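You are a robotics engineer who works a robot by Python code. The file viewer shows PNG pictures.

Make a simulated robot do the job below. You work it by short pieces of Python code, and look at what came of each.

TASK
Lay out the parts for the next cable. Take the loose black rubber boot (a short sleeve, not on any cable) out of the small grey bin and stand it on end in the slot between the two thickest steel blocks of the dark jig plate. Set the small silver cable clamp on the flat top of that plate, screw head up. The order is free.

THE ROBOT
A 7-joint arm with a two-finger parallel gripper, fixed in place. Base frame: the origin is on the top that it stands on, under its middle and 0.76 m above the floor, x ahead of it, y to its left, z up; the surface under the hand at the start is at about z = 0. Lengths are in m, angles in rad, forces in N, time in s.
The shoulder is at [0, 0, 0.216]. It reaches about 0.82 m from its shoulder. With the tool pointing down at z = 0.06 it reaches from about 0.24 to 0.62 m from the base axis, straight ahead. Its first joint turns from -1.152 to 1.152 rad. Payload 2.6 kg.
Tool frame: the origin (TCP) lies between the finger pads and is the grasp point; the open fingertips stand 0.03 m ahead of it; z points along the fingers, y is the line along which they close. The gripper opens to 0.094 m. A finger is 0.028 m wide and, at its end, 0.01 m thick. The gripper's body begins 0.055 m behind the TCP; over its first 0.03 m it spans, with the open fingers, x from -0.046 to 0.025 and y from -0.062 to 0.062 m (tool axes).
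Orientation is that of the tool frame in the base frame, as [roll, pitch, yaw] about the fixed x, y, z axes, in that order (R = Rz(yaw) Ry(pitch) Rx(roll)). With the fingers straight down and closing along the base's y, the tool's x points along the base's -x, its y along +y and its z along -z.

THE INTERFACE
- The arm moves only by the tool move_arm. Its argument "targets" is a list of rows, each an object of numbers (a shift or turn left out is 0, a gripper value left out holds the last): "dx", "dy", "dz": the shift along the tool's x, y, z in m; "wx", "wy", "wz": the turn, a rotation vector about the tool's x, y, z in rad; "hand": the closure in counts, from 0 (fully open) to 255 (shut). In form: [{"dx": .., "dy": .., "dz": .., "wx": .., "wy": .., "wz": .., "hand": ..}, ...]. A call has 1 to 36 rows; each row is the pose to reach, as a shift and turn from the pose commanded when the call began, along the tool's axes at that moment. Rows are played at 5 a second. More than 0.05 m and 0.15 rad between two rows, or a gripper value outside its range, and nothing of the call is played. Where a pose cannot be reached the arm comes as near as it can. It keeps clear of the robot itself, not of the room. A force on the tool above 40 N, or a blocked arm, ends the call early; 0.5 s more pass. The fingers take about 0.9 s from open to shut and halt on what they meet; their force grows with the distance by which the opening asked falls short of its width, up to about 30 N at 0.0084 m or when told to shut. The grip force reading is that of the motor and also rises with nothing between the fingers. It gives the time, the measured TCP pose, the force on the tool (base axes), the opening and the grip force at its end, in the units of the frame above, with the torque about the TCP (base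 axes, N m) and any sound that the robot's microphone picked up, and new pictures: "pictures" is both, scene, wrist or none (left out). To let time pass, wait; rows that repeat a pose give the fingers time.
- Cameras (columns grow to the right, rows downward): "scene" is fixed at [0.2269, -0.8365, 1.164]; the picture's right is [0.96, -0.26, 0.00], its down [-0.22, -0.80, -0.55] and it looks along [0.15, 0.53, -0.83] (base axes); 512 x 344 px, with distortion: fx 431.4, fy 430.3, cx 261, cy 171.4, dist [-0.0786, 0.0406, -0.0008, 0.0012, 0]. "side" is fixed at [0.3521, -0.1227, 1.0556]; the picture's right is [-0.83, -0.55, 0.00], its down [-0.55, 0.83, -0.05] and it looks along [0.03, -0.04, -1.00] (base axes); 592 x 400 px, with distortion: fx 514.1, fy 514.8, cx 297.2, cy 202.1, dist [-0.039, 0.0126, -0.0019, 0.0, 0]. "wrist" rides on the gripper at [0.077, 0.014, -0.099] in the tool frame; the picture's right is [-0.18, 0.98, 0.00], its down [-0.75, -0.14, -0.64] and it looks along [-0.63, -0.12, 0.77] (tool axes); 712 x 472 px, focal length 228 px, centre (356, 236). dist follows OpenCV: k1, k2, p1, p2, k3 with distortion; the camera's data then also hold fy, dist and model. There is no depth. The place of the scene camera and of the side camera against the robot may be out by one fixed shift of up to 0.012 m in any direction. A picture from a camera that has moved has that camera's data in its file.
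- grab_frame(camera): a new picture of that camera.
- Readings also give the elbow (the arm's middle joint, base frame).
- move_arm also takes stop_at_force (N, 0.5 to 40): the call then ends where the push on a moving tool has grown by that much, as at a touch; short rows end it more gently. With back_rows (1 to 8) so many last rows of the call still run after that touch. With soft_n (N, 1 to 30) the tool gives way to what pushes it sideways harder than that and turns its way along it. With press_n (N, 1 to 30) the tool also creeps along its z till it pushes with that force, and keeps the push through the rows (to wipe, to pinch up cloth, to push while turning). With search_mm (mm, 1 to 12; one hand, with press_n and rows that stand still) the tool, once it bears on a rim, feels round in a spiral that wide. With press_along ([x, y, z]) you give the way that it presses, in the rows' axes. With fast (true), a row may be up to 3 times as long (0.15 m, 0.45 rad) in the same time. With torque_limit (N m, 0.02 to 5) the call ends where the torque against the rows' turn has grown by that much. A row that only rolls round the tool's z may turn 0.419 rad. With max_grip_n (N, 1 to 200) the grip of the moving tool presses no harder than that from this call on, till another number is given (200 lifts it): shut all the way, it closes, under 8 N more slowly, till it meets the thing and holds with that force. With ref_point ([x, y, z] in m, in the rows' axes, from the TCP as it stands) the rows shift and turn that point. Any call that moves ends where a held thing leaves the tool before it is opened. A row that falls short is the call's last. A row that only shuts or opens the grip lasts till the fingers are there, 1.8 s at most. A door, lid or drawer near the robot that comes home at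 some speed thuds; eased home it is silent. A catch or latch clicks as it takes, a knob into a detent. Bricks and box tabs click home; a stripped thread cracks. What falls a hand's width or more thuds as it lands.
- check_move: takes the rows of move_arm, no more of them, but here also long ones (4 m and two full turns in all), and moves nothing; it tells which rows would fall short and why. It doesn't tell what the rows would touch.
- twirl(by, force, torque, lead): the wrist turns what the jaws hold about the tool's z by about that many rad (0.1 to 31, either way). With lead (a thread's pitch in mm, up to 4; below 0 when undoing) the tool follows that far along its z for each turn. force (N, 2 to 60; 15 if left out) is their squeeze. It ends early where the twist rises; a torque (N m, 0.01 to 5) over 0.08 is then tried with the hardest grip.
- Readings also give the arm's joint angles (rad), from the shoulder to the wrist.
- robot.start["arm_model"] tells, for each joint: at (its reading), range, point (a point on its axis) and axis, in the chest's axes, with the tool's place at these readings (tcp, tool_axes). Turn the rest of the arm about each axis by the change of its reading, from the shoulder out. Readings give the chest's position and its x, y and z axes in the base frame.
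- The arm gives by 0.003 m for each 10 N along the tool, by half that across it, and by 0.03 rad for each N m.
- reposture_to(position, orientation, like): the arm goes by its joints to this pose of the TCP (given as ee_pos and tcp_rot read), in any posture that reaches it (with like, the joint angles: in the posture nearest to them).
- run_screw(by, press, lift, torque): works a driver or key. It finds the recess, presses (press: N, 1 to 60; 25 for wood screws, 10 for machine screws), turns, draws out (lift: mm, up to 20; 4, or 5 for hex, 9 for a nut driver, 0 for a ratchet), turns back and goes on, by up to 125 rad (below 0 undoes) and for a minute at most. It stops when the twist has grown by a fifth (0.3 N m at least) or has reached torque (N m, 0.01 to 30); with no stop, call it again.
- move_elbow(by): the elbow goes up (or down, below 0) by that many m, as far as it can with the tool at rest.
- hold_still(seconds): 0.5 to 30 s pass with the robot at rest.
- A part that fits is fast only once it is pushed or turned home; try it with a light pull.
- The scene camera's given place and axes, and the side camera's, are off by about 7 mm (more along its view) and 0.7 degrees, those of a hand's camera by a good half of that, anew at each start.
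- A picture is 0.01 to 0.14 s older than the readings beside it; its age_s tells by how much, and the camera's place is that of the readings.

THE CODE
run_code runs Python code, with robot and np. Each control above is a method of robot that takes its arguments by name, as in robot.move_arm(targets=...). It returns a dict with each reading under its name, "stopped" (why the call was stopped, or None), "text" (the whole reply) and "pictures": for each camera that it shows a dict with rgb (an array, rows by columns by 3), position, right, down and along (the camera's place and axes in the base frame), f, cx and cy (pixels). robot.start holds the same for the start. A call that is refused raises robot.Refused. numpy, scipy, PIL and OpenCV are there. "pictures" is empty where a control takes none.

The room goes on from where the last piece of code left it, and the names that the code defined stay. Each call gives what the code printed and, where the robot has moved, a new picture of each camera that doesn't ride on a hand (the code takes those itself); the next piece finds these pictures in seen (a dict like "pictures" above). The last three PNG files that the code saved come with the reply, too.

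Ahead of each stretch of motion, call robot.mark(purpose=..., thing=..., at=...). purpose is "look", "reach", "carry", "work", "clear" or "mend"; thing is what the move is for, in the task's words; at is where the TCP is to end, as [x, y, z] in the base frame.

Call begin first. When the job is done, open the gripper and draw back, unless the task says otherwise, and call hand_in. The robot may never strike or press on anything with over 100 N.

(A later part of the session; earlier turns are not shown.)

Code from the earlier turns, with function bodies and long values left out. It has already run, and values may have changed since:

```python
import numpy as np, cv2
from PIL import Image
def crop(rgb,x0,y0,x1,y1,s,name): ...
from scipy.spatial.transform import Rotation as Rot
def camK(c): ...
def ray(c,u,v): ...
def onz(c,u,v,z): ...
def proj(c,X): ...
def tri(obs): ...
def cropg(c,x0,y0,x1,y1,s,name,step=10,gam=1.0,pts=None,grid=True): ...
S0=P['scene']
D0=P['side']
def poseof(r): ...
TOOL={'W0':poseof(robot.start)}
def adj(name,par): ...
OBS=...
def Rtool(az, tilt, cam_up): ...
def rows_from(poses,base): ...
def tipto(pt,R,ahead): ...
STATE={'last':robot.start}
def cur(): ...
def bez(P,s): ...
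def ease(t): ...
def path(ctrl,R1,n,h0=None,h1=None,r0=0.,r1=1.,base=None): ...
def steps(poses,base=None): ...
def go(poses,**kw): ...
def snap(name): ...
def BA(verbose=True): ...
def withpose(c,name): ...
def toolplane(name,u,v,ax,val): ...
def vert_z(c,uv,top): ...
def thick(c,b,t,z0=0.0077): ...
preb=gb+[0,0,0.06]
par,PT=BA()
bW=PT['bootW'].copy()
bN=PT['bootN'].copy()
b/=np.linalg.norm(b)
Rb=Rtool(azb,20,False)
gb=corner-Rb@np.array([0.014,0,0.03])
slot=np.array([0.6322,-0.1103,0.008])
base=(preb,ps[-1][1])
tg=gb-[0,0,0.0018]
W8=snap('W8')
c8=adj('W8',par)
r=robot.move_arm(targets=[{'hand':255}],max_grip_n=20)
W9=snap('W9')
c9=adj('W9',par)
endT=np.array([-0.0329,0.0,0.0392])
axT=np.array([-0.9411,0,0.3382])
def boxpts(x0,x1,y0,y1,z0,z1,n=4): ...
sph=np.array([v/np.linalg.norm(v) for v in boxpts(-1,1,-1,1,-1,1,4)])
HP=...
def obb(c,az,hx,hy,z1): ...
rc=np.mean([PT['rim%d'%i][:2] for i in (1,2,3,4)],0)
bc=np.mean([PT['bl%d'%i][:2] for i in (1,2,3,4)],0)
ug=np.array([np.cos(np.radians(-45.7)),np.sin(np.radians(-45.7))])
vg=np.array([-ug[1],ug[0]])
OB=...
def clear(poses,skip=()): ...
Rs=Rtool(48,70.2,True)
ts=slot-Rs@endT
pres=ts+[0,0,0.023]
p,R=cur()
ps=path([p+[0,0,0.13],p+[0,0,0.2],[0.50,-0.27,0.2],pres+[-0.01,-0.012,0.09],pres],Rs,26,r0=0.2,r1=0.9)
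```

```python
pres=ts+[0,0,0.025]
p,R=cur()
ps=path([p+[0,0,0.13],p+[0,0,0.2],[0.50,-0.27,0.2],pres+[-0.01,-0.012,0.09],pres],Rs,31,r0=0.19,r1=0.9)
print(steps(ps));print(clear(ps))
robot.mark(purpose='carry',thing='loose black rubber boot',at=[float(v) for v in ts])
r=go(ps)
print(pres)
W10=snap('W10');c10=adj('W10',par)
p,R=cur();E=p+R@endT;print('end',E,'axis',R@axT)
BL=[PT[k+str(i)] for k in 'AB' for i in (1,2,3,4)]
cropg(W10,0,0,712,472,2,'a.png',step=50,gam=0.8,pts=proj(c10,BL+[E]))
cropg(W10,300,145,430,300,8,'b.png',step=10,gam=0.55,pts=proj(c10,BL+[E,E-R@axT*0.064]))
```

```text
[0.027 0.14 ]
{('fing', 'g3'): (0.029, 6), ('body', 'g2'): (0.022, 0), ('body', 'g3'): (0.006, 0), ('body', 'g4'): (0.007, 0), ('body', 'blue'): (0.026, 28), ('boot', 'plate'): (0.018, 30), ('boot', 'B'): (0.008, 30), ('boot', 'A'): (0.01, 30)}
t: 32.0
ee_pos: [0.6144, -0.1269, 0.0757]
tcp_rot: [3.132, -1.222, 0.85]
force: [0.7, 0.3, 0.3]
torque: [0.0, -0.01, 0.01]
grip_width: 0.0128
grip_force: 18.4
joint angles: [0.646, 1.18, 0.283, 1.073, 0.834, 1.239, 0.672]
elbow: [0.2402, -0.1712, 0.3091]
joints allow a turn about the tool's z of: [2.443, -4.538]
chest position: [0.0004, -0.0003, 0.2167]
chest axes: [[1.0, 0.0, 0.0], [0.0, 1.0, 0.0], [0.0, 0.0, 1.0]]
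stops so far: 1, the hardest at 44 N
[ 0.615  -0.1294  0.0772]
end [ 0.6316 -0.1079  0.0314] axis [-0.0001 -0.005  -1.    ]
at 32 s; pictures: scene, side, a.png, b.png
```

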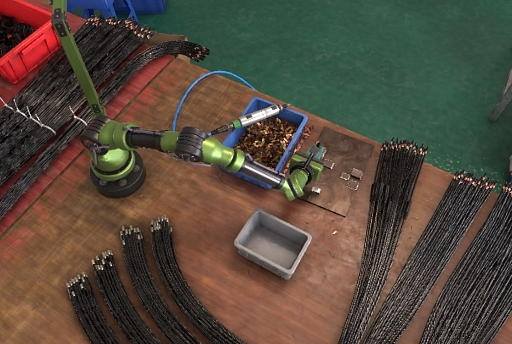

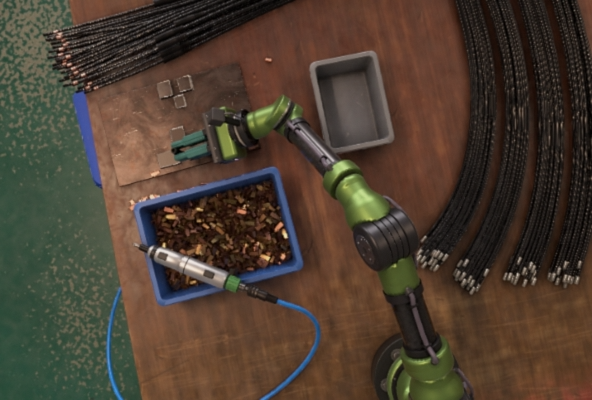

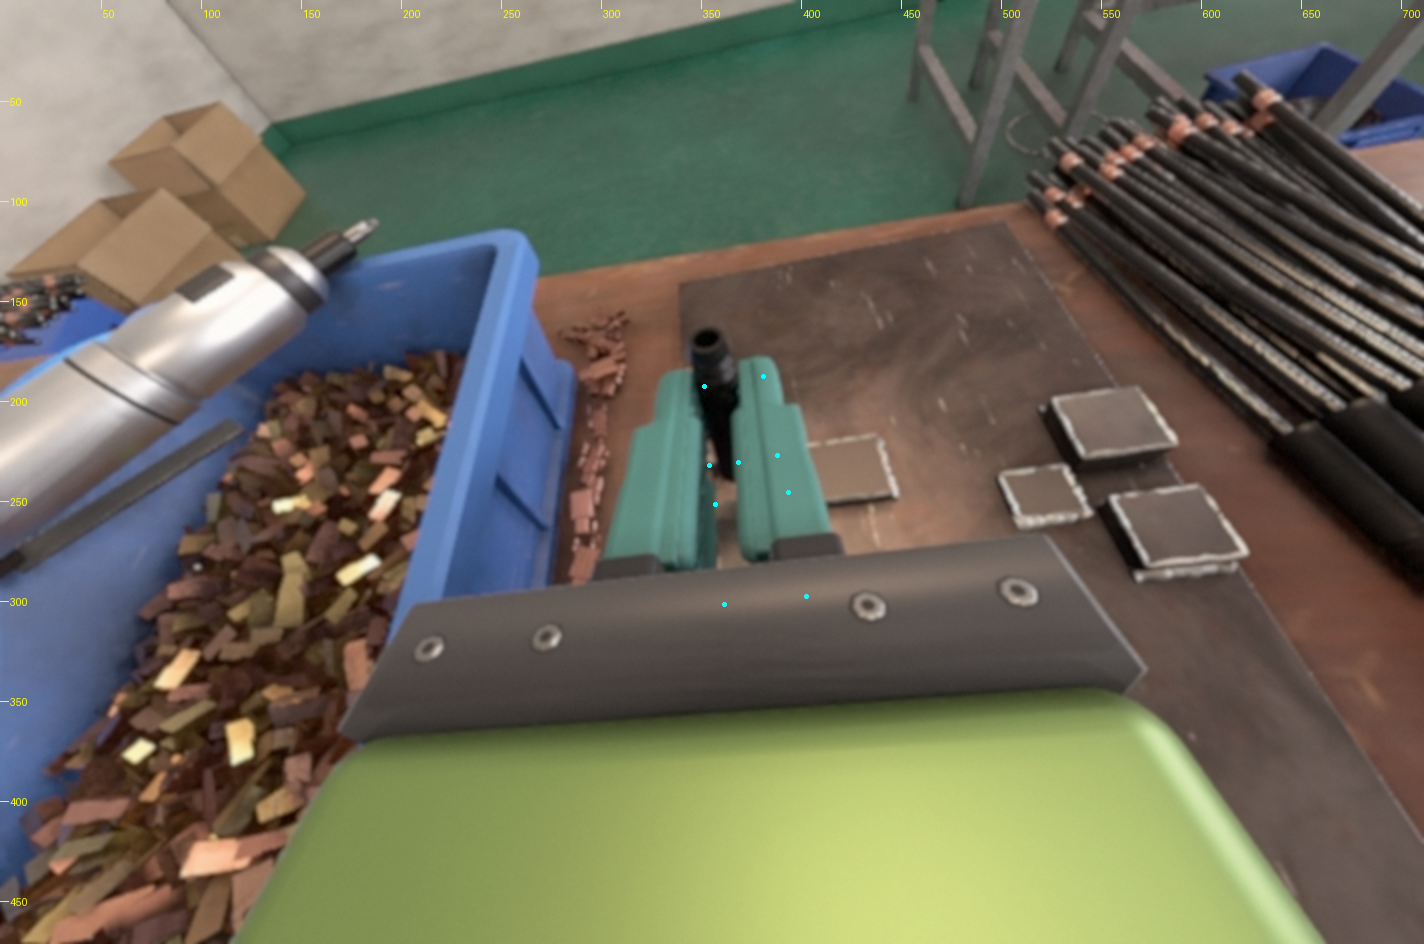

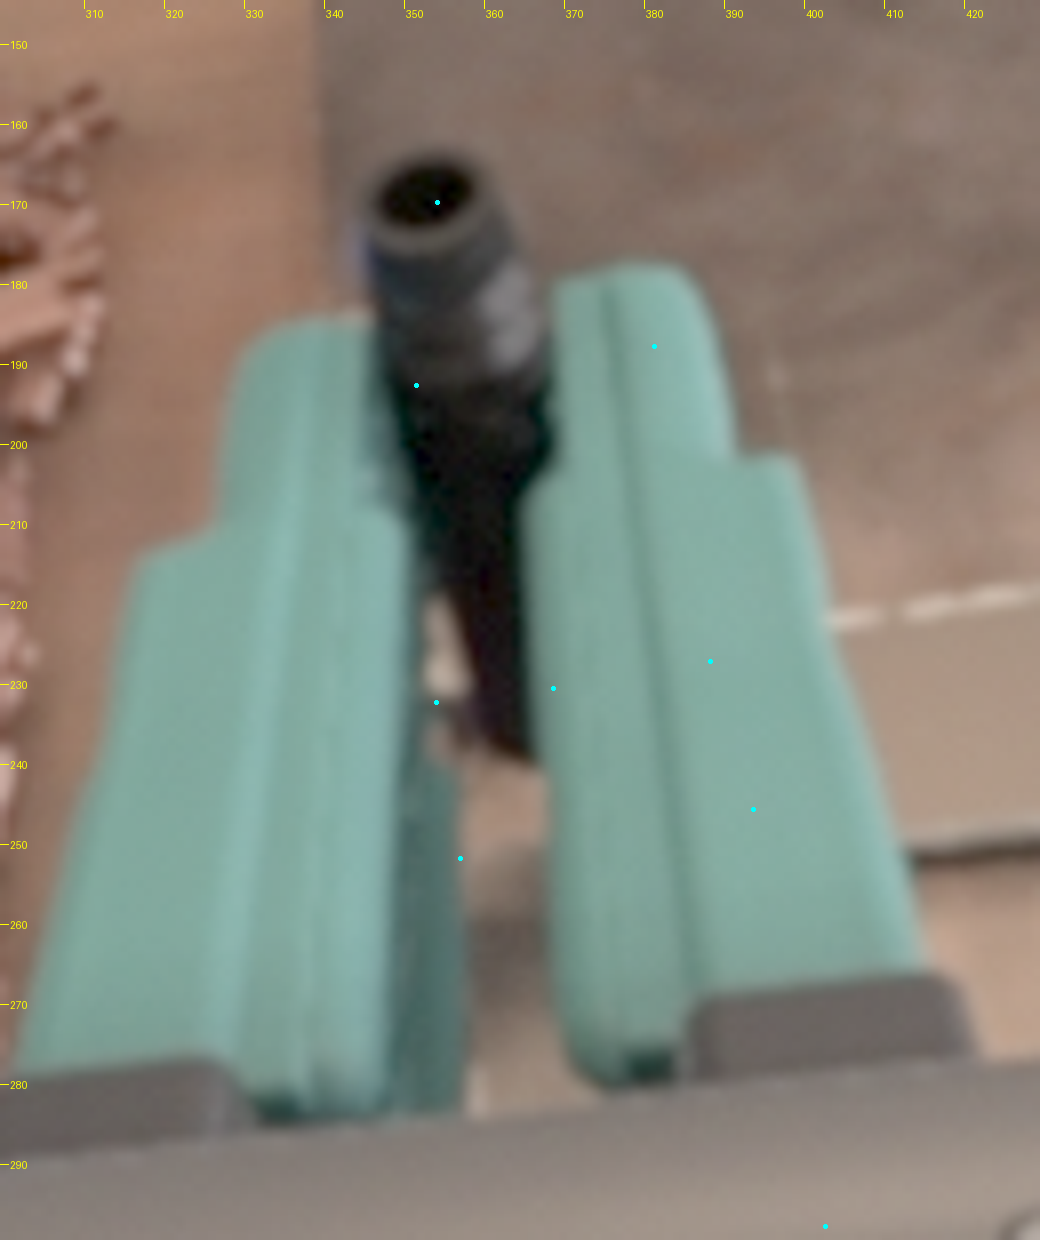

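```python
cropg(W10,395,205,465,265,16,'a.png',step=5,gam=0.8)
cropg(W10,490,180,635,300,9,'b.png',step=10,gam=0.8)
D10=withpose(seen['side'],'D')
top=E-R@axT*0.064
cropg(D10,150,115,250,180,12,'c.png',step=10,gam=0.6,pts=proj(D10,BL+[top,p+R@[0.013,0.012,0.03],p+R@[0.013,-0.012,0.03]]))
```

```text
at 32 s; pictures: a.png, b.png, c.png
```

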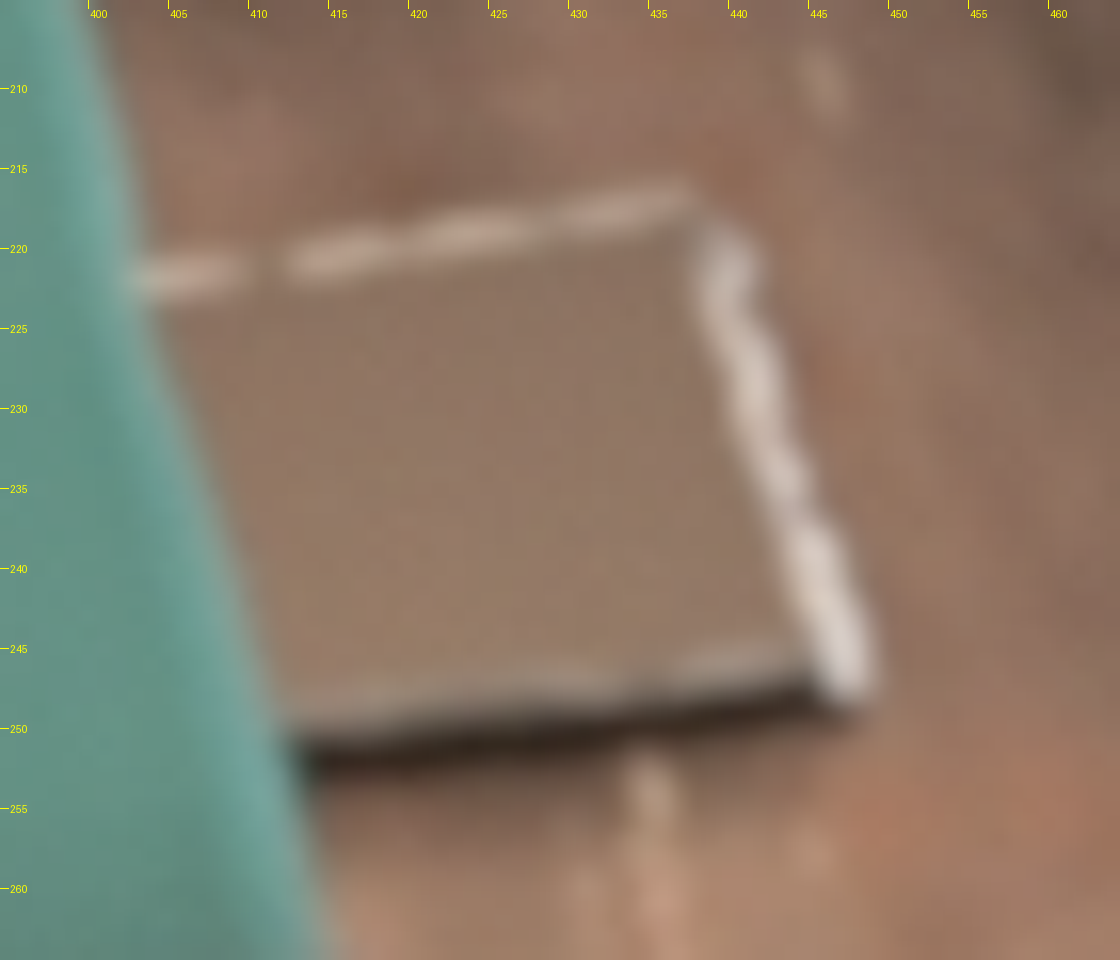

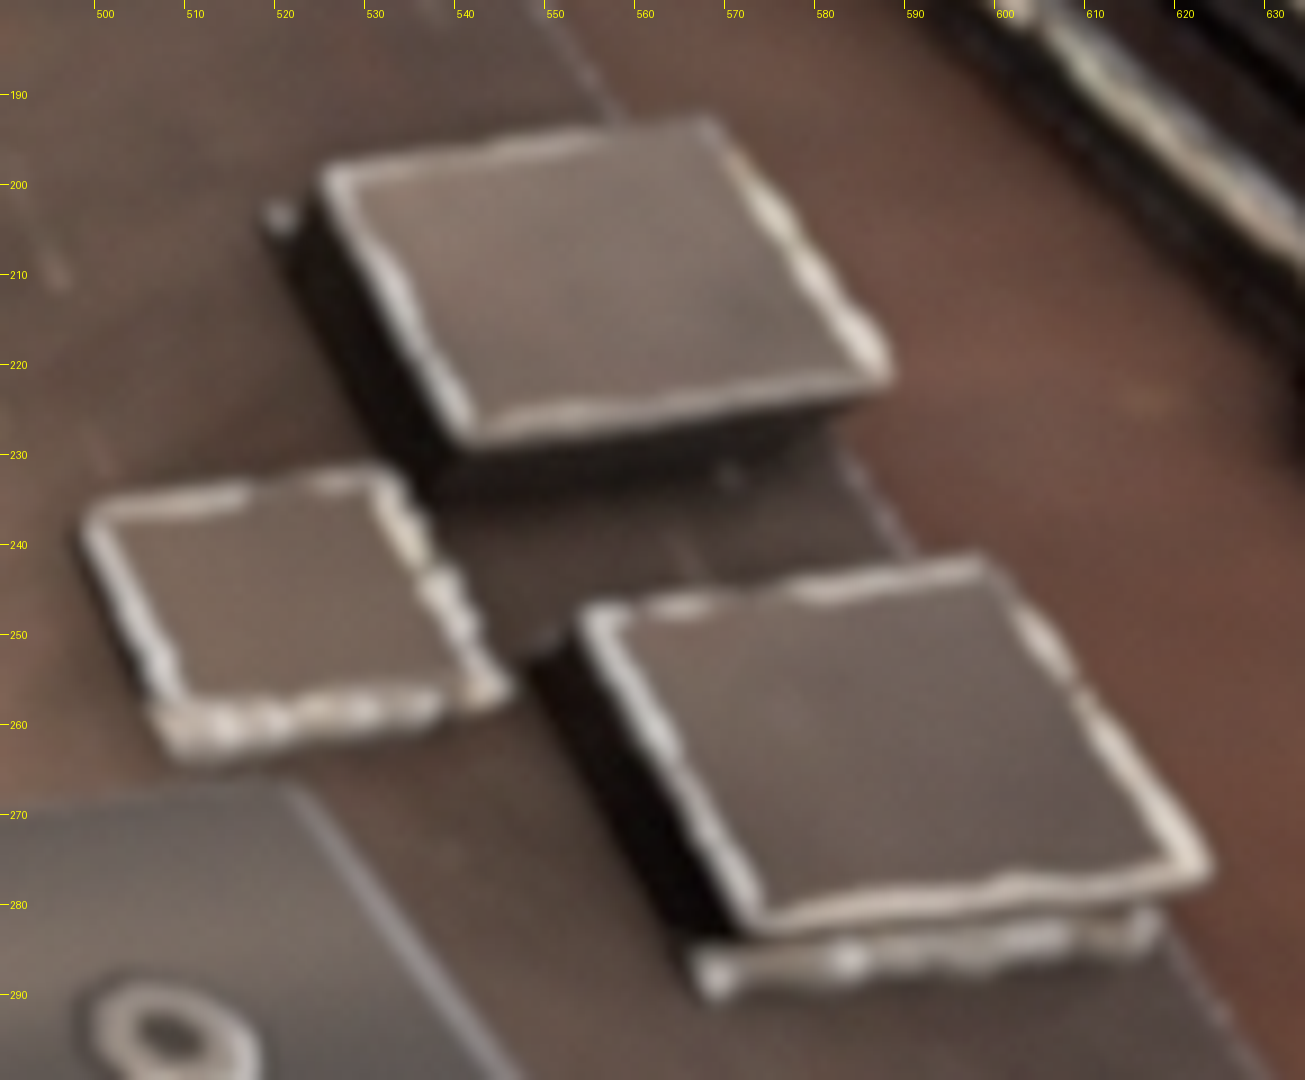

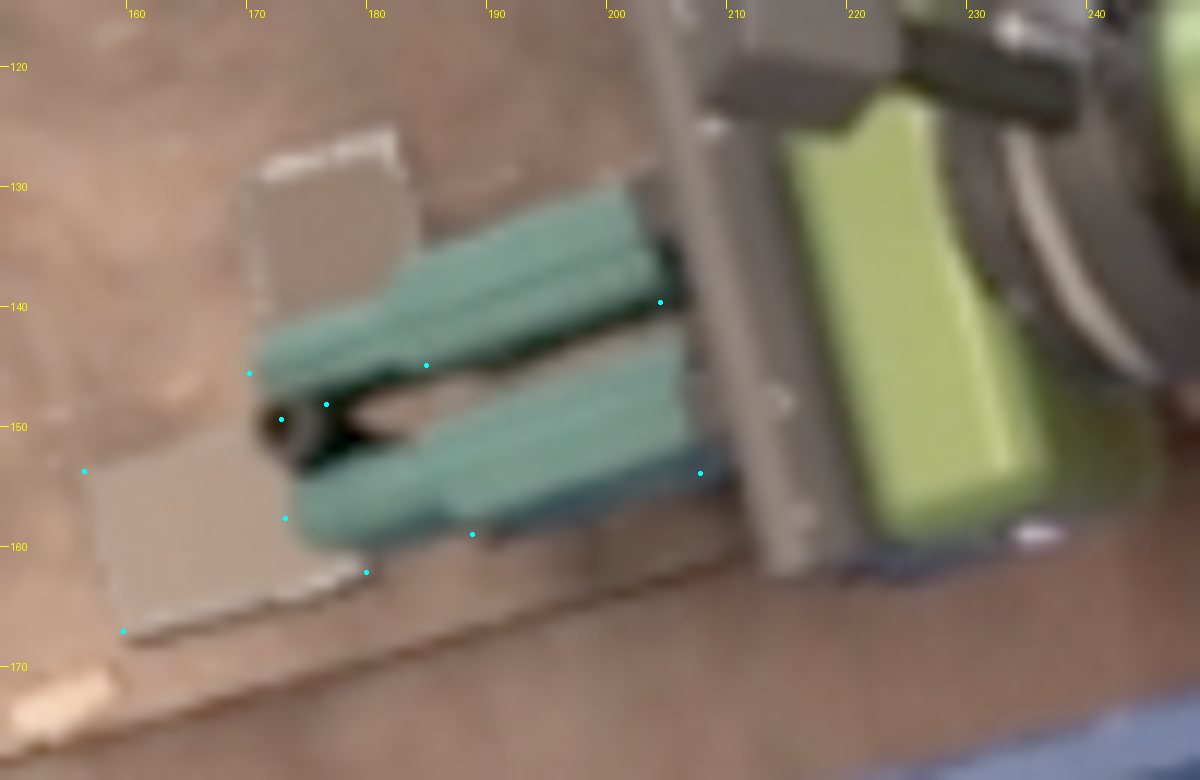

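```python
OBS['F1']={'W10':(439.3,215.7),'W5':(547.5,174.5),'D':(169.5,129)}
OBS['F2']={'W10':(449,246.5),'W5':(507,179.5),'D':(182.3,125.3)}
OBS['C1']={'W10':(524.5,198),'W5':(515,237.3),'W6':(525.3,255.5),'D':(159.5,98)}
OBS['C2']={'W10':(589.3,222),'W5':(474,260),'D':(168.8,79)}
OBS['D1']={'W10':(553.5,247),'W5':(465.7,241.5),'W6':(472,259.5),'D':(179.5,92)}
OBS['D2']={'W10':(624.5,277.3),'W5':(432.8,262.5)}
OBS['E1']={'W10':(498.3,236),'W5':(491.5,214.8),'W6':(501.5,232)}
OBS['bl4']['W10']=(248,122)
par,PT=BA(False)
for k in ('W','W5','W6','W10','D'): print(k,par[k])
for k in ('A1','A2','A3','B1','B2','B3','B4','F1','F2','C1','D1','E1','bootW','bootN'): print(k,PT[k])
sl=np.array([PT[k] for k in ('A2','A3','B1','B4')]).mean(0);print('slot',sl)
vv=np.array([np.cos(np.radians(48)),np.sin(np.radians(48)),0]);uu=np.array([vv[1],-vv[0],0])
p9,R9=TOOL['W9']; eT=R9.T@(PT['bootW']-p9); nT=R9.T@(PT['bootN']-p9);print(eT,nT)
p,R=cur();c10=adj('W10',par)
for nm,q in (('end',eT),('top',nT)):
    q=q*[1,0,1];X=p+R@q+par['W10'][:3];print(nm,X,'du',(X-sl)@uu,'dv',(X-sl)@vv,proj(c10,X))
# top seen by wrist and side cameras
T,e=tri([(c10,352.7,169),(adj('D',par),172.7,150.3)]);print('top tri',T,e,(T-sl)@uu,(T-sl)@vv)
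X=onz(c10,367,240,E[2]);print('near rim of the end',X,(X-sl)@vv)
X=onz(c10,354.5,231.3,0.0192);print('A edge',X,(X-sl)@vv)
X=onz(c10,362,250.5,0.0195);print('B edge',X,(X-sl)@vv)
```

```text
W [-0.004  -0.0012  0.0017  0.0023 -0.0035  0.0047]
W5 [ 0.0004 -0.0006  0.0001  0.001   0.0004 -0.0004]
W6 [-0.0001  0.0003  0.0001  0.0002 -0.0002  0.0006]
W10 [-0.0002  0.0001  0.      0.0003  0.0001  0.0005]
D [ 0.0008 -0.0018 -0.      0.002   0.0042  0.0019]
A1 [ 0.6767 -0.0809  0.0205]
A2 [ 0.6492 -0.1131  0.0193]
A3 [ 0.6277 -0.0933  0.0179]
B1 [ 0.6382 -0.128   0.0206]
B2 [ 0.6111 -0.159   0.0207]
B3 [ 0.5898 -0.1387  0.0178]
B4 [ 0.6161 -0.1085  0.0185]
F1 [ 0.6853 -0.1364  0.0144]
F2 [ 0.6671 -0.1578  0.0141]
C1 [ 0.7374 -0.1788  0.018 ]
D1 [ 0.7106 -0.2128  0.0157]
E1 [ 0.6988 -0.1809  0.0115]
bootW [ 0.4257 -0.397   0.0115]
bootN [ 0.3803 -0.3512  0.0105]
slot [ 0.6328 -0.1107  0.0191]
[-0.0332  0.0013  0.039 ] [0.0277 0.001  0.0182]
end [ 0.6312 -0.1081  0.0312] du -0.0029805389336802174 dv 0.0009184642090600905 [[368.7449 230.6635]]
top [ 0.6319 -0.107   0.0956] du -0.003195924840233077 dv 0.0022131133443838475 [[354.04   167.7617]]
top tri [ 0.6314 -0.1065  0.095 ] [0.0002, 0.0002] -0.003862207298585526 0.0021783899466582095
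near rim of the end [ 0.6243 -0.1128  0.0314] -0.00721827001159904
A edge [ 0.6273 -0.0931  0.0192] 0.009443292897613859
B edge [ 0.6184 -0.1107  0.0195] -0.00957475170119706
at 32 s; pictures: none, as the robot has not moved
```

```python
p,R=cur()
Rn=Rot.from_rotvec(uu*np.radians(1.0)).as_matrix()@R
print((Rn@(eT-nT))/0.0644,(R@(eT-nT))/0.0644)
E=p+R@endT
Et=E+uu*0.0018-vv*0.0003
pm=Et-Rn@endT
ps=path([pm+[0,0,-0.006],pm+[0,0,-0.012],pm+[0,0,-0.027]],Rn,8,r1=0.5)
r=go(ps,stop_at_force=2.5)
p,R=cur();E=p+R@endT;print('end',E,(E-sl)@uu,(E-sl)@vv,'axis',R@(eT-nT)/0.0644)
W11=snap('W11');c11=adj('W11',par)
BL=[PT[k+str(i)] for k in 'AB' for i in (1,2,3,4)]
cropg(W11,300,145,430,300,8,'b.png',step=10,gam=0.55,pts=proj(c11,BL+[E]))
```

```text
[ 0.0045 -0.0076 -1.0005] [-0.0072 -0.0206 -1.0003]
t: 34.1
ee_pos: [0.613, -0.1304, 0.0533]
tcp_rot: [3.136, -1.24, 0.847]
force: [-0.2, 0.7, -0.2]
torque: [0.01, -0.02, 0.01]
grip_width: 0.0128
grip_force: 17.8
joint angles: [0.653, 1.246, 0.291, 1.035, 0.838, 1.25, 0.632]
elbow: [0.2471, -0.1755, 0.2885]
joints allow a turn about the tool's z of: [2.443, -4.363]
chest position: [0.0004, -0.0003, 0.2167]
chest axes: [[1.0, 0.0, 0.0], [0.0, 1.0, 0.0], [0.0, 0.0, 1.0]]
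stops so far: 1, the hardest at 44 N
stopped in row 8: the force on the tool changed by as much as was asked; the commanded pose now lies on the row's line, as far along as the tool got
end [ 0.6306 -0.1108  0.0095] -0.0015745363670807702 -0.0014659019573317262 axis [ 0.0037 -0.0062 -1.0006]
at 34 s; pictures: scene, side, b.png
```

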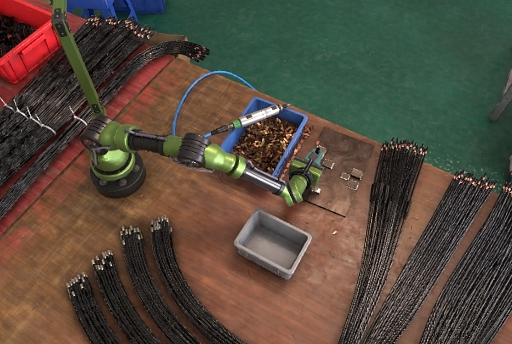

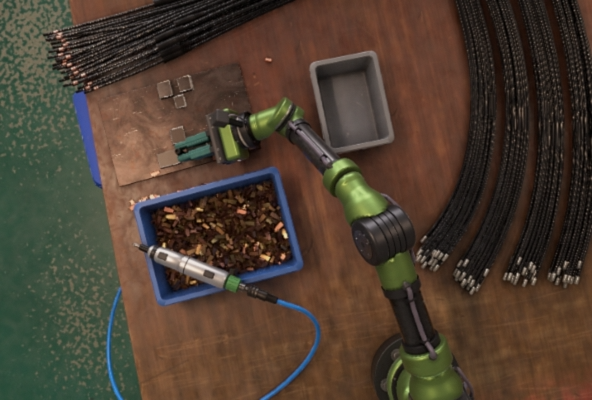

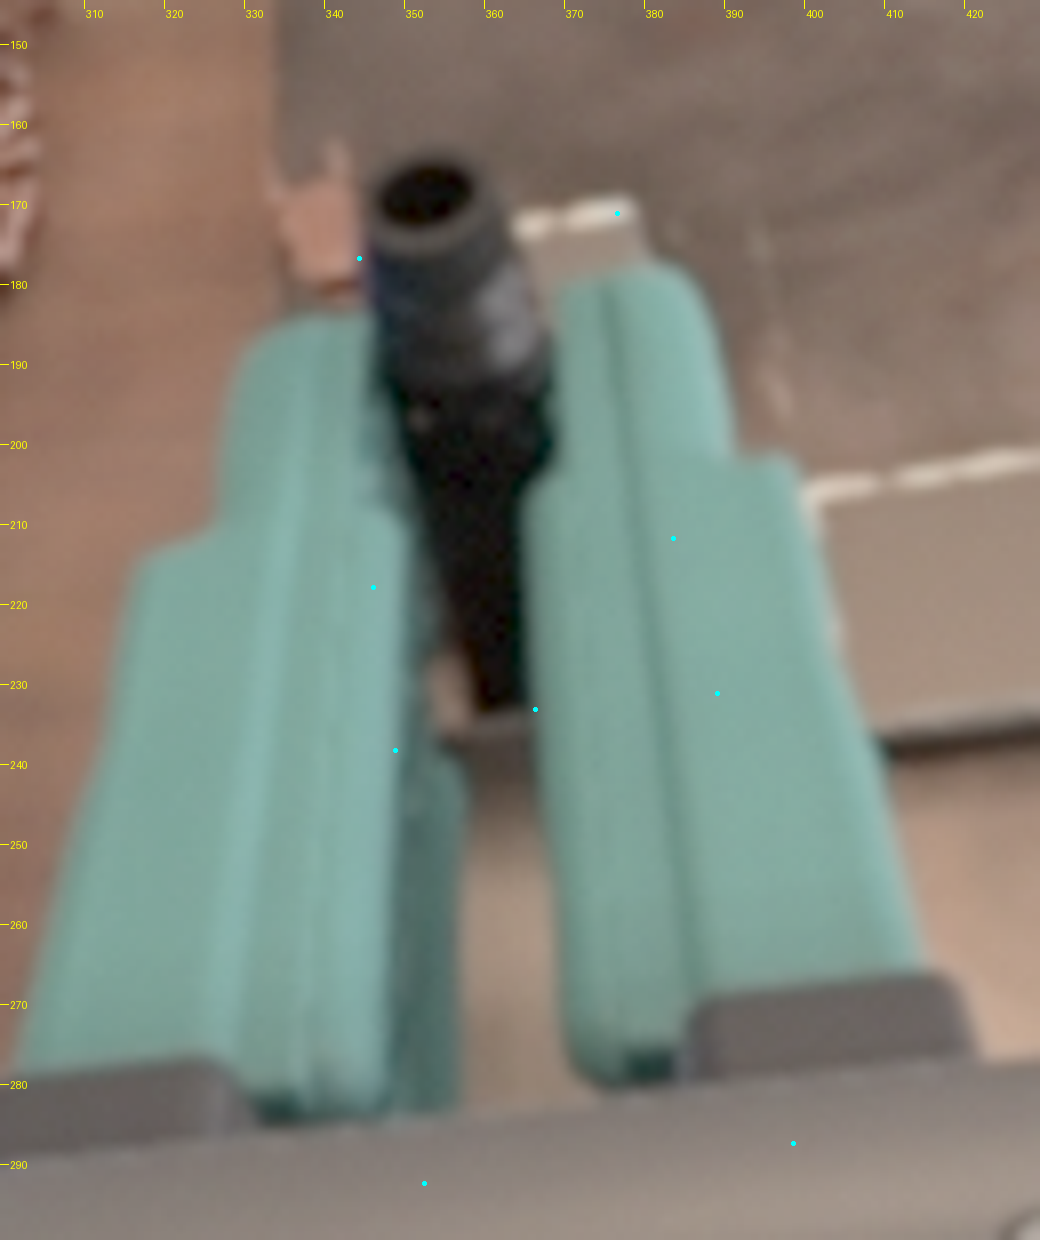

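```python
p,R=cur()
r=go([(p-[0,0,0.0012],R,None)])
robot.mark(purpose='clear',thing='loose black rubber boot',at=[float(v) for v in p-vv*0.07+[0,0,0.13]])
r=robot.move_arm(targets=[{'hand':125}]);STATE['last']=r;print(r['text'])
W12=snap('W12');c12=adj('W12',par)
cropg(W12,290,145,440,300,7,'b.png',step=10,gam=0.55)
```

```text
t: 34.4
ee_pos: [0.613, -0.1304, 0.0533]
tcp_rot: [3.136, -1.24, 0.845]
force: [-0.7, -1.4, 2.6]
torque: [0.07, -0.01, 0.03]
grip_width: 0.0128
grip_force: 17.9
joint angles: [0.653, 1.246, 0.291, 1.035, 0.838, 1.25, 0.632]
elbow: [0.244, -0.1773, 0.2918]
joints allow a turn about the tool's z of: [2.443, -4.363]
chest position: [0.0004, -0.0003, 0.2167]
chest axes: [[1.0, 0.0, 0.0], [0.0, 1.0, 0.0], [0.0, 0.0, 1.0]]
stops so far: 1, the hardest at 44 N
t: 35.6
ee_pos: [0.6132, -0.1306, 0.0525]
tcp_rot: [3.137, -1.242, 0.849]
force: [0.0, 0.6, 0.1]
mean force: [-0.37, 0.06, 0.88]
torque: [0.0, -0.05, 0.02]
grip_width: 0.0478
grip_force: 0.0
joint angles: [0.653, 1.25, 0.291, 1.033, 0.838, 1.25, 0.63]
elbow: [0.2454, -0.1758, 0.287]
joints allow a turn about the tool's z of: [2.443, -4.363]
chest position: [0.0004, -0.0003, 0.2167]
chest axes: [[1.0, 0.0, 0.0], [0.0, 1.0, 0.0], [0.0, 0.0, 1.0]]
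stops so far: 1, the hardest at 44 N
at 36 s; pictures: scene, side, b.png
```

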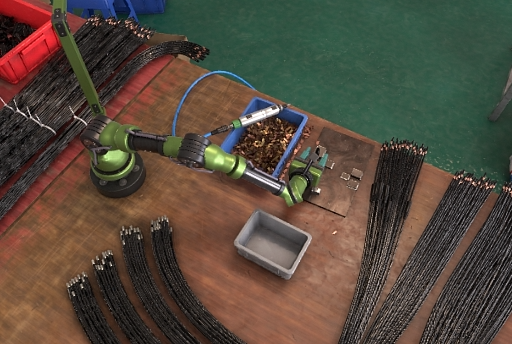

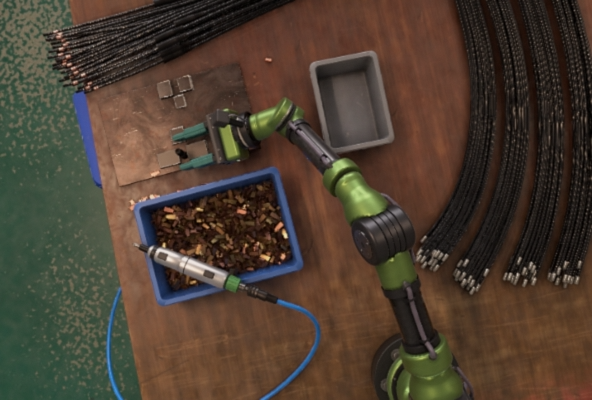

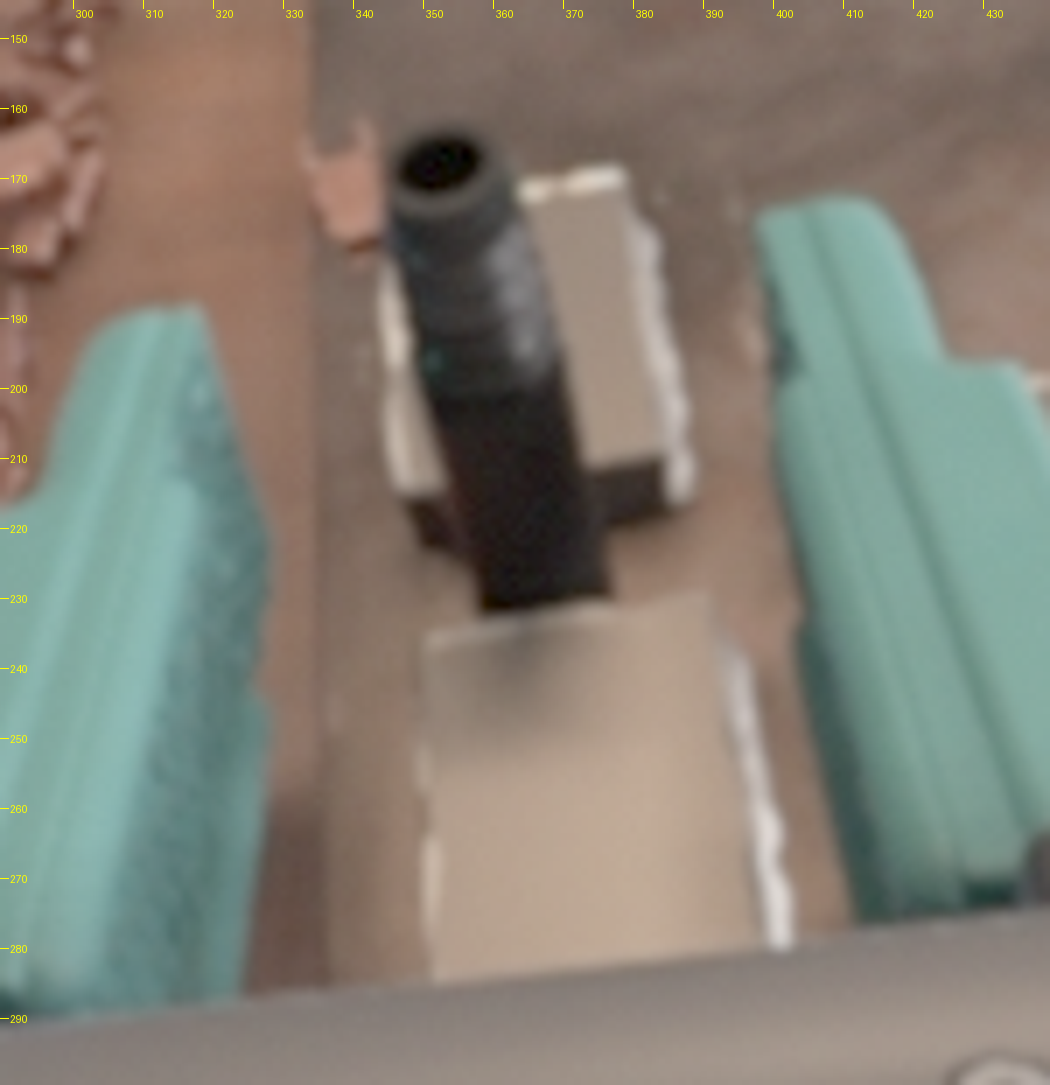

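```python
p,R=cur()
endp=p-vv*0.10+[0,0,0.15]
ps=path([p-vv*0.025+[0,0,0.06],endp],R,10)
ps=[(q[0],q[1],125 if i<5 else 0) for i,q in enumerate(ps)]
HP.pop('boot',None)
print(steps(ps),clear(ps))
robot.mark(purpose='clear',thing='loose black rubber boot',at=[float(v) for v in endp])
r=go(ps)
W13=snap('W13');c13=adj('W13',par)
cropg(W13,270,100,520,300,5,'a.png',step=20,gam=0.7)
Df=robot.grab_frame(camera='side')['pictures']['side'];Sf=robot.grab_frame(camera='scene')['pictures']['scene']
cropg(Df,100,55,275,195,7,'b.png',gam=0.7)
cropg(Sf,270,115,385,225,10,'c.png',gam=0.7)
```

```text
[0.028 0.   ] {('fing', 'plate'): (0.025, 0), ('fing', 'B'): (0.013, 0), ('fing', 'A'): (0.02, 0), ('body', 'blue'): (0.026, 0), ('body', 'clamp'): (0.025, 0), ('box', 'clamp'): (0.015, 0), ('box', 'plate'): (0.022, 0), ('wrist', 'g3'): (0.025, 0)}
t: 38.1
ee_pos: [0.5456, -0.2047, 0.2009]
tcp_rot: [3.131, -1.24, 0.855]
force: [-0.2, 0.2, 0.3]
torque: [0.02, -0.01, 0.01]
grip_width: 0.094
grip_force: 0.0
joint angles: [0.827, 0.906, 0.251, 1.176, 0.677, 1.522, 0.698]
elbow: [0.184, -0.1866, 0.3841]
joints allow a turn about the tool's z of: [2.443, -3.84]
chest position: [0.0004, -0.0003, 0.2167]
chest axes: [[1.0, 0.0, 0.0], [0.0, 1.0, 0.0], [0.0, 0.0, 1.0]]
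stops so far: 1, the hardest at 44 N
at 38 s; pictures: scene, side, a.png, b.png, c.png
```

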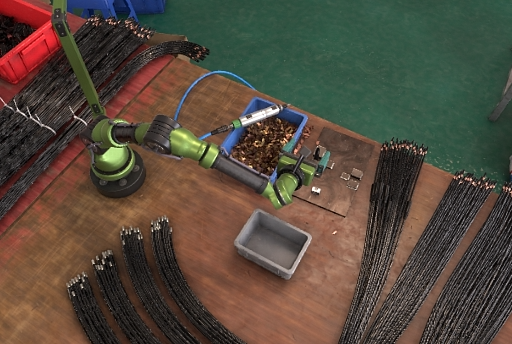

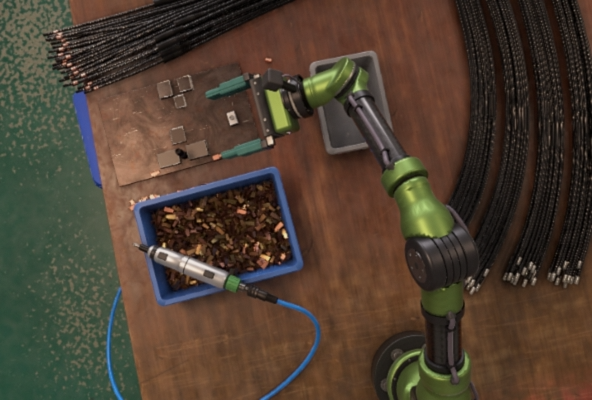

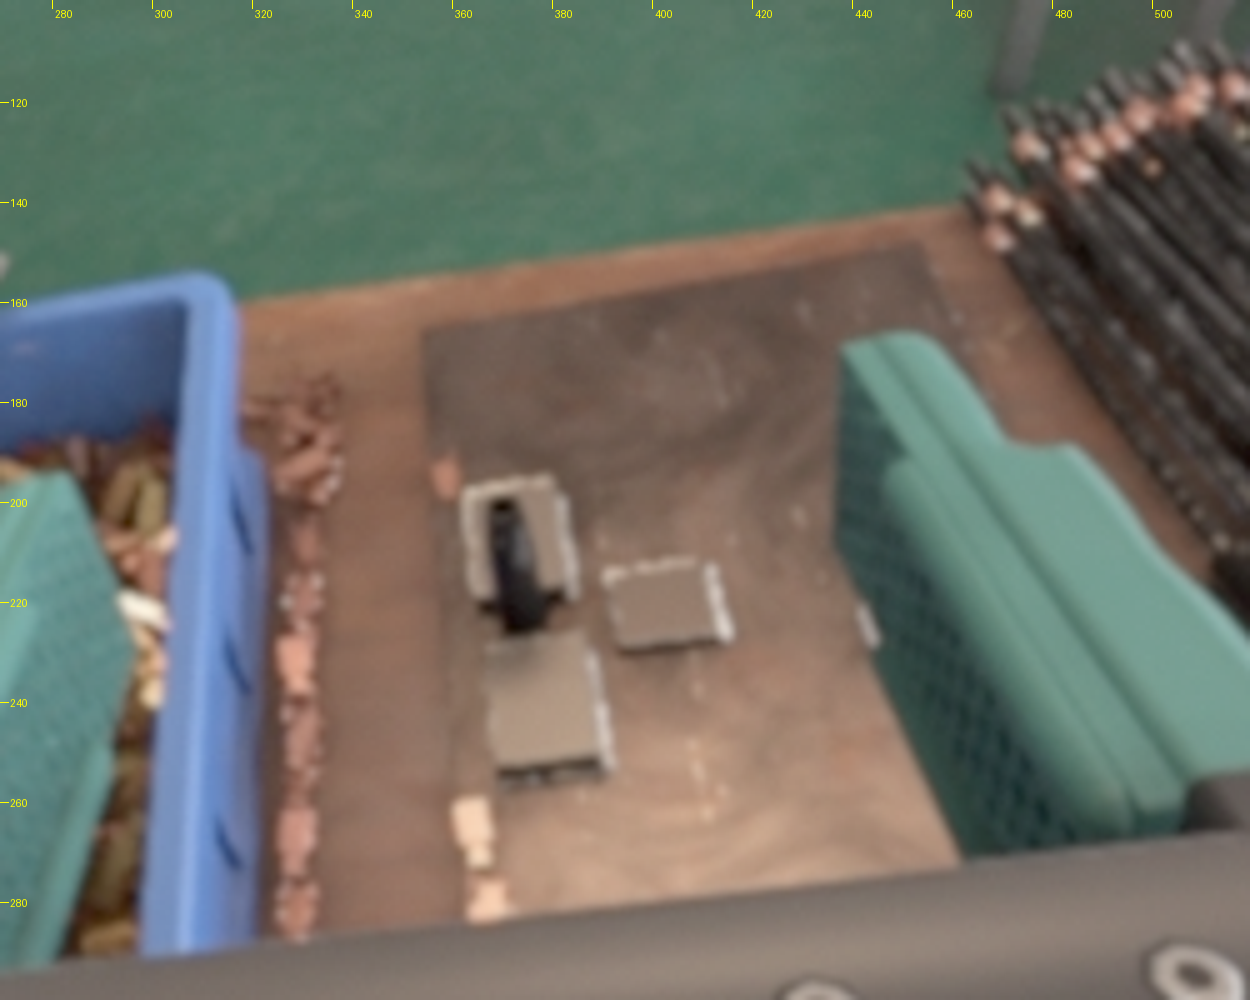

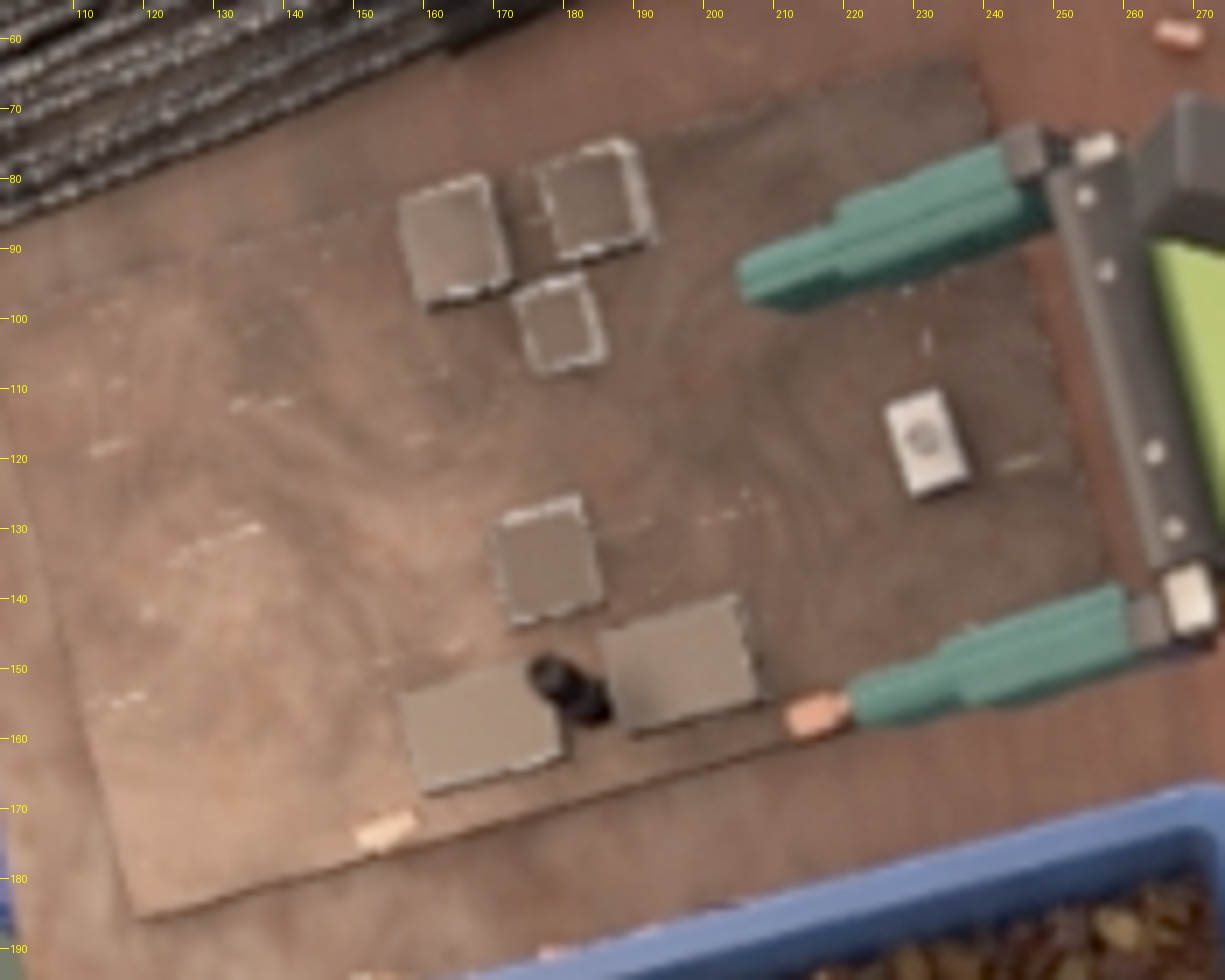

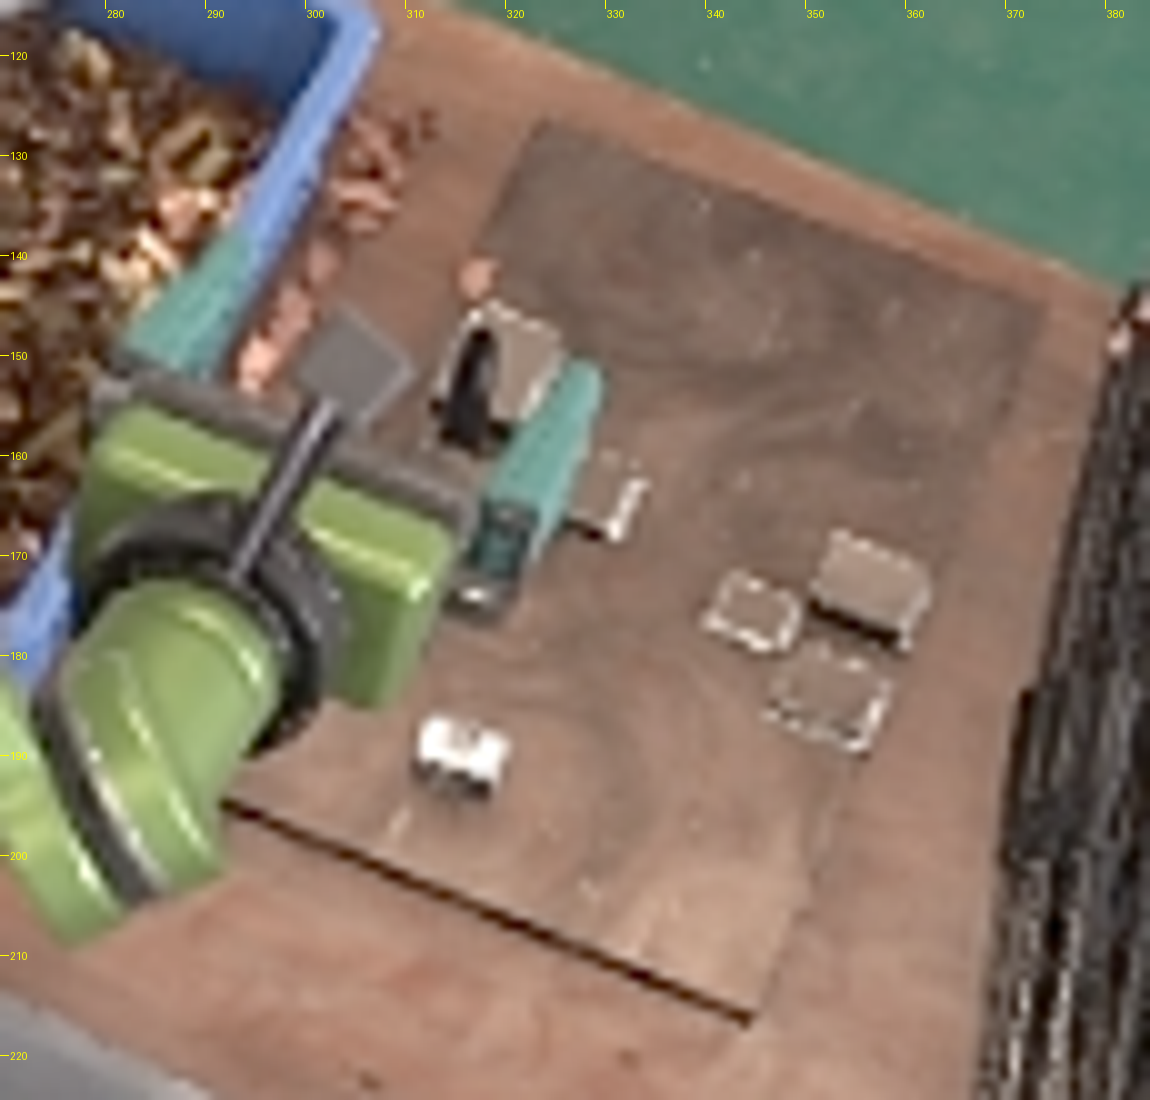

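```python
T,e=tri([(c13,370.3,200.7),(adj('D',par),177.3,150.3),(adj('S',par),317.8,148)]);print('boot top',T,e,(T-sl)@uu,(T-sl)@vv)
d1=np.abs(Df['rgb'].astype(int)-D0['rgb']).max(2);d2=np.abs(Sf['rgb'].astype(int)-S0['rgb']).max(2)
im=np.zeros((400,592+512),np.uint8);im[:,:592]=np.clip(d1*3,0,255);im[:344,592:]=np.clip(d2*3,0,255)
Image.fromarray(im).save('a.png')
```

```text
boot top [ 0.6305 -0.1115  0.0756] [0.0012, 0.0008, 0.0006] -0.001221148911786817 -0.002066096169703514
at 38 s; pictures: a.png
```

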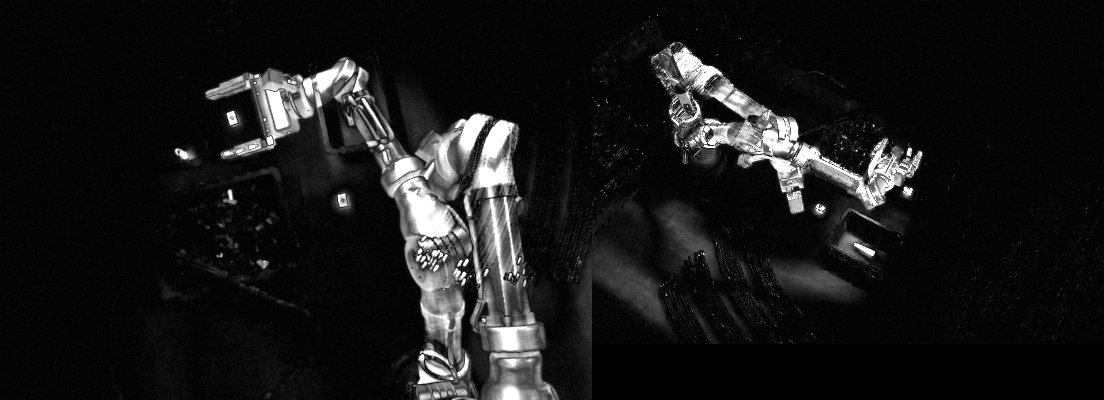

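```python
def shift(A,B,x0,y0,x1,y1):
    a=A['rgb'][y0:y1,x0:x1].astype(np.float32).mean(2);b_=B['rgb'][y0:y1,x0:x1].astype(np.float32).mean(2)
    M=np.eye(2,3,dtype=np.float32);cc_,M=cv2.findTransformECC(a,b_,M,cv2.MOTION_TRANSLATION,(3,100,1e-6),None,1);return round(cc_,3),M[:,2]
for nm,box in (('bin corner 1',(318,138,345,160)),('bin corner 2',(378,128,402,150)),('bin corner 3',(302,55,325,78)),('blue',(128,195,155,220))):
    print(nm,shift(D0,D10,*box))
print('scene',shift(S0,Sf,296,225,316,248),shift(S0,Sf,228,232,246,256))
```

```text
Traceback (most recent call last):
  File "code34", line 6, in <module>
    print(nm,shift(D0,D10,*box))
             ~~~~~^^^^^^^^^^^^^
  File "code34", line 4, in shift
    M=np.eye(2,3,dtype=np.float32);cc_,M=cv2.findTransformECC(a,b_,M,cv2.MOTION_TRANSLATION,(3,100,1e-6),None,1);return round(cc_,3),M[:,2]
                                         ~~~~~~~~~~~~~~~~~~~~^^^^^^^^^^^^^^^^^^^^^^^^^^^^^^^^^^^^^^^^^^^^^^^^^^^
cv2.error: OpenCV(4.12.0) /io/opencv/modules/video/src/ecc.cpp:589: error: (-7:Iterations do not converge) The algorithm stopped before its convergence. The correlation is going to be minimized. Images may be uncorrelated or non-overlapped in function 'findTransformECC'
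at 38 s; pictures: none, as the robot has not moved
```

```python
for nm,A,B,box in (('g2',D0,D10,(378,128,402,150)),('g3',D0,D10,(302,55,325,78)),('g4',D0,D10,(360,44,385,66)),('blue',D0,Df,(128,195,155,220)),('s1',S0,Sf,(296,225,316,248)),('s2',S0,Sf,(228,232,246,256)),('s3',S0,Sf,(278,262,300,284))):
    try: print(nm,shift(A,B,*box))
    except Exception as ex: print(nm,'no match')
```

```text
g2 (0.992, array([ 0.1722, -0.0425], dtype=float32))
g3 (0.995, array([ 0.1263, -0.0361], dtype=float32))
g4 (0.992, array([ 0.1636, -0.0439], dtype=float32))
blue (1.0, array([-0.0021, -0.0078], dtype=float32))
s1 (0.992, array([-0.0502,  0.096 ], dtype=float32))
s2 (0.986, array([-0.0765,  0.1972], dtype=float32))
s3 (0.993, array([-0.0791,  0.1207], dtype=float32))
at 38 s; pictures: none, as the robot has not moved
```

Request:
hand_in()

```text
Handed in.
```

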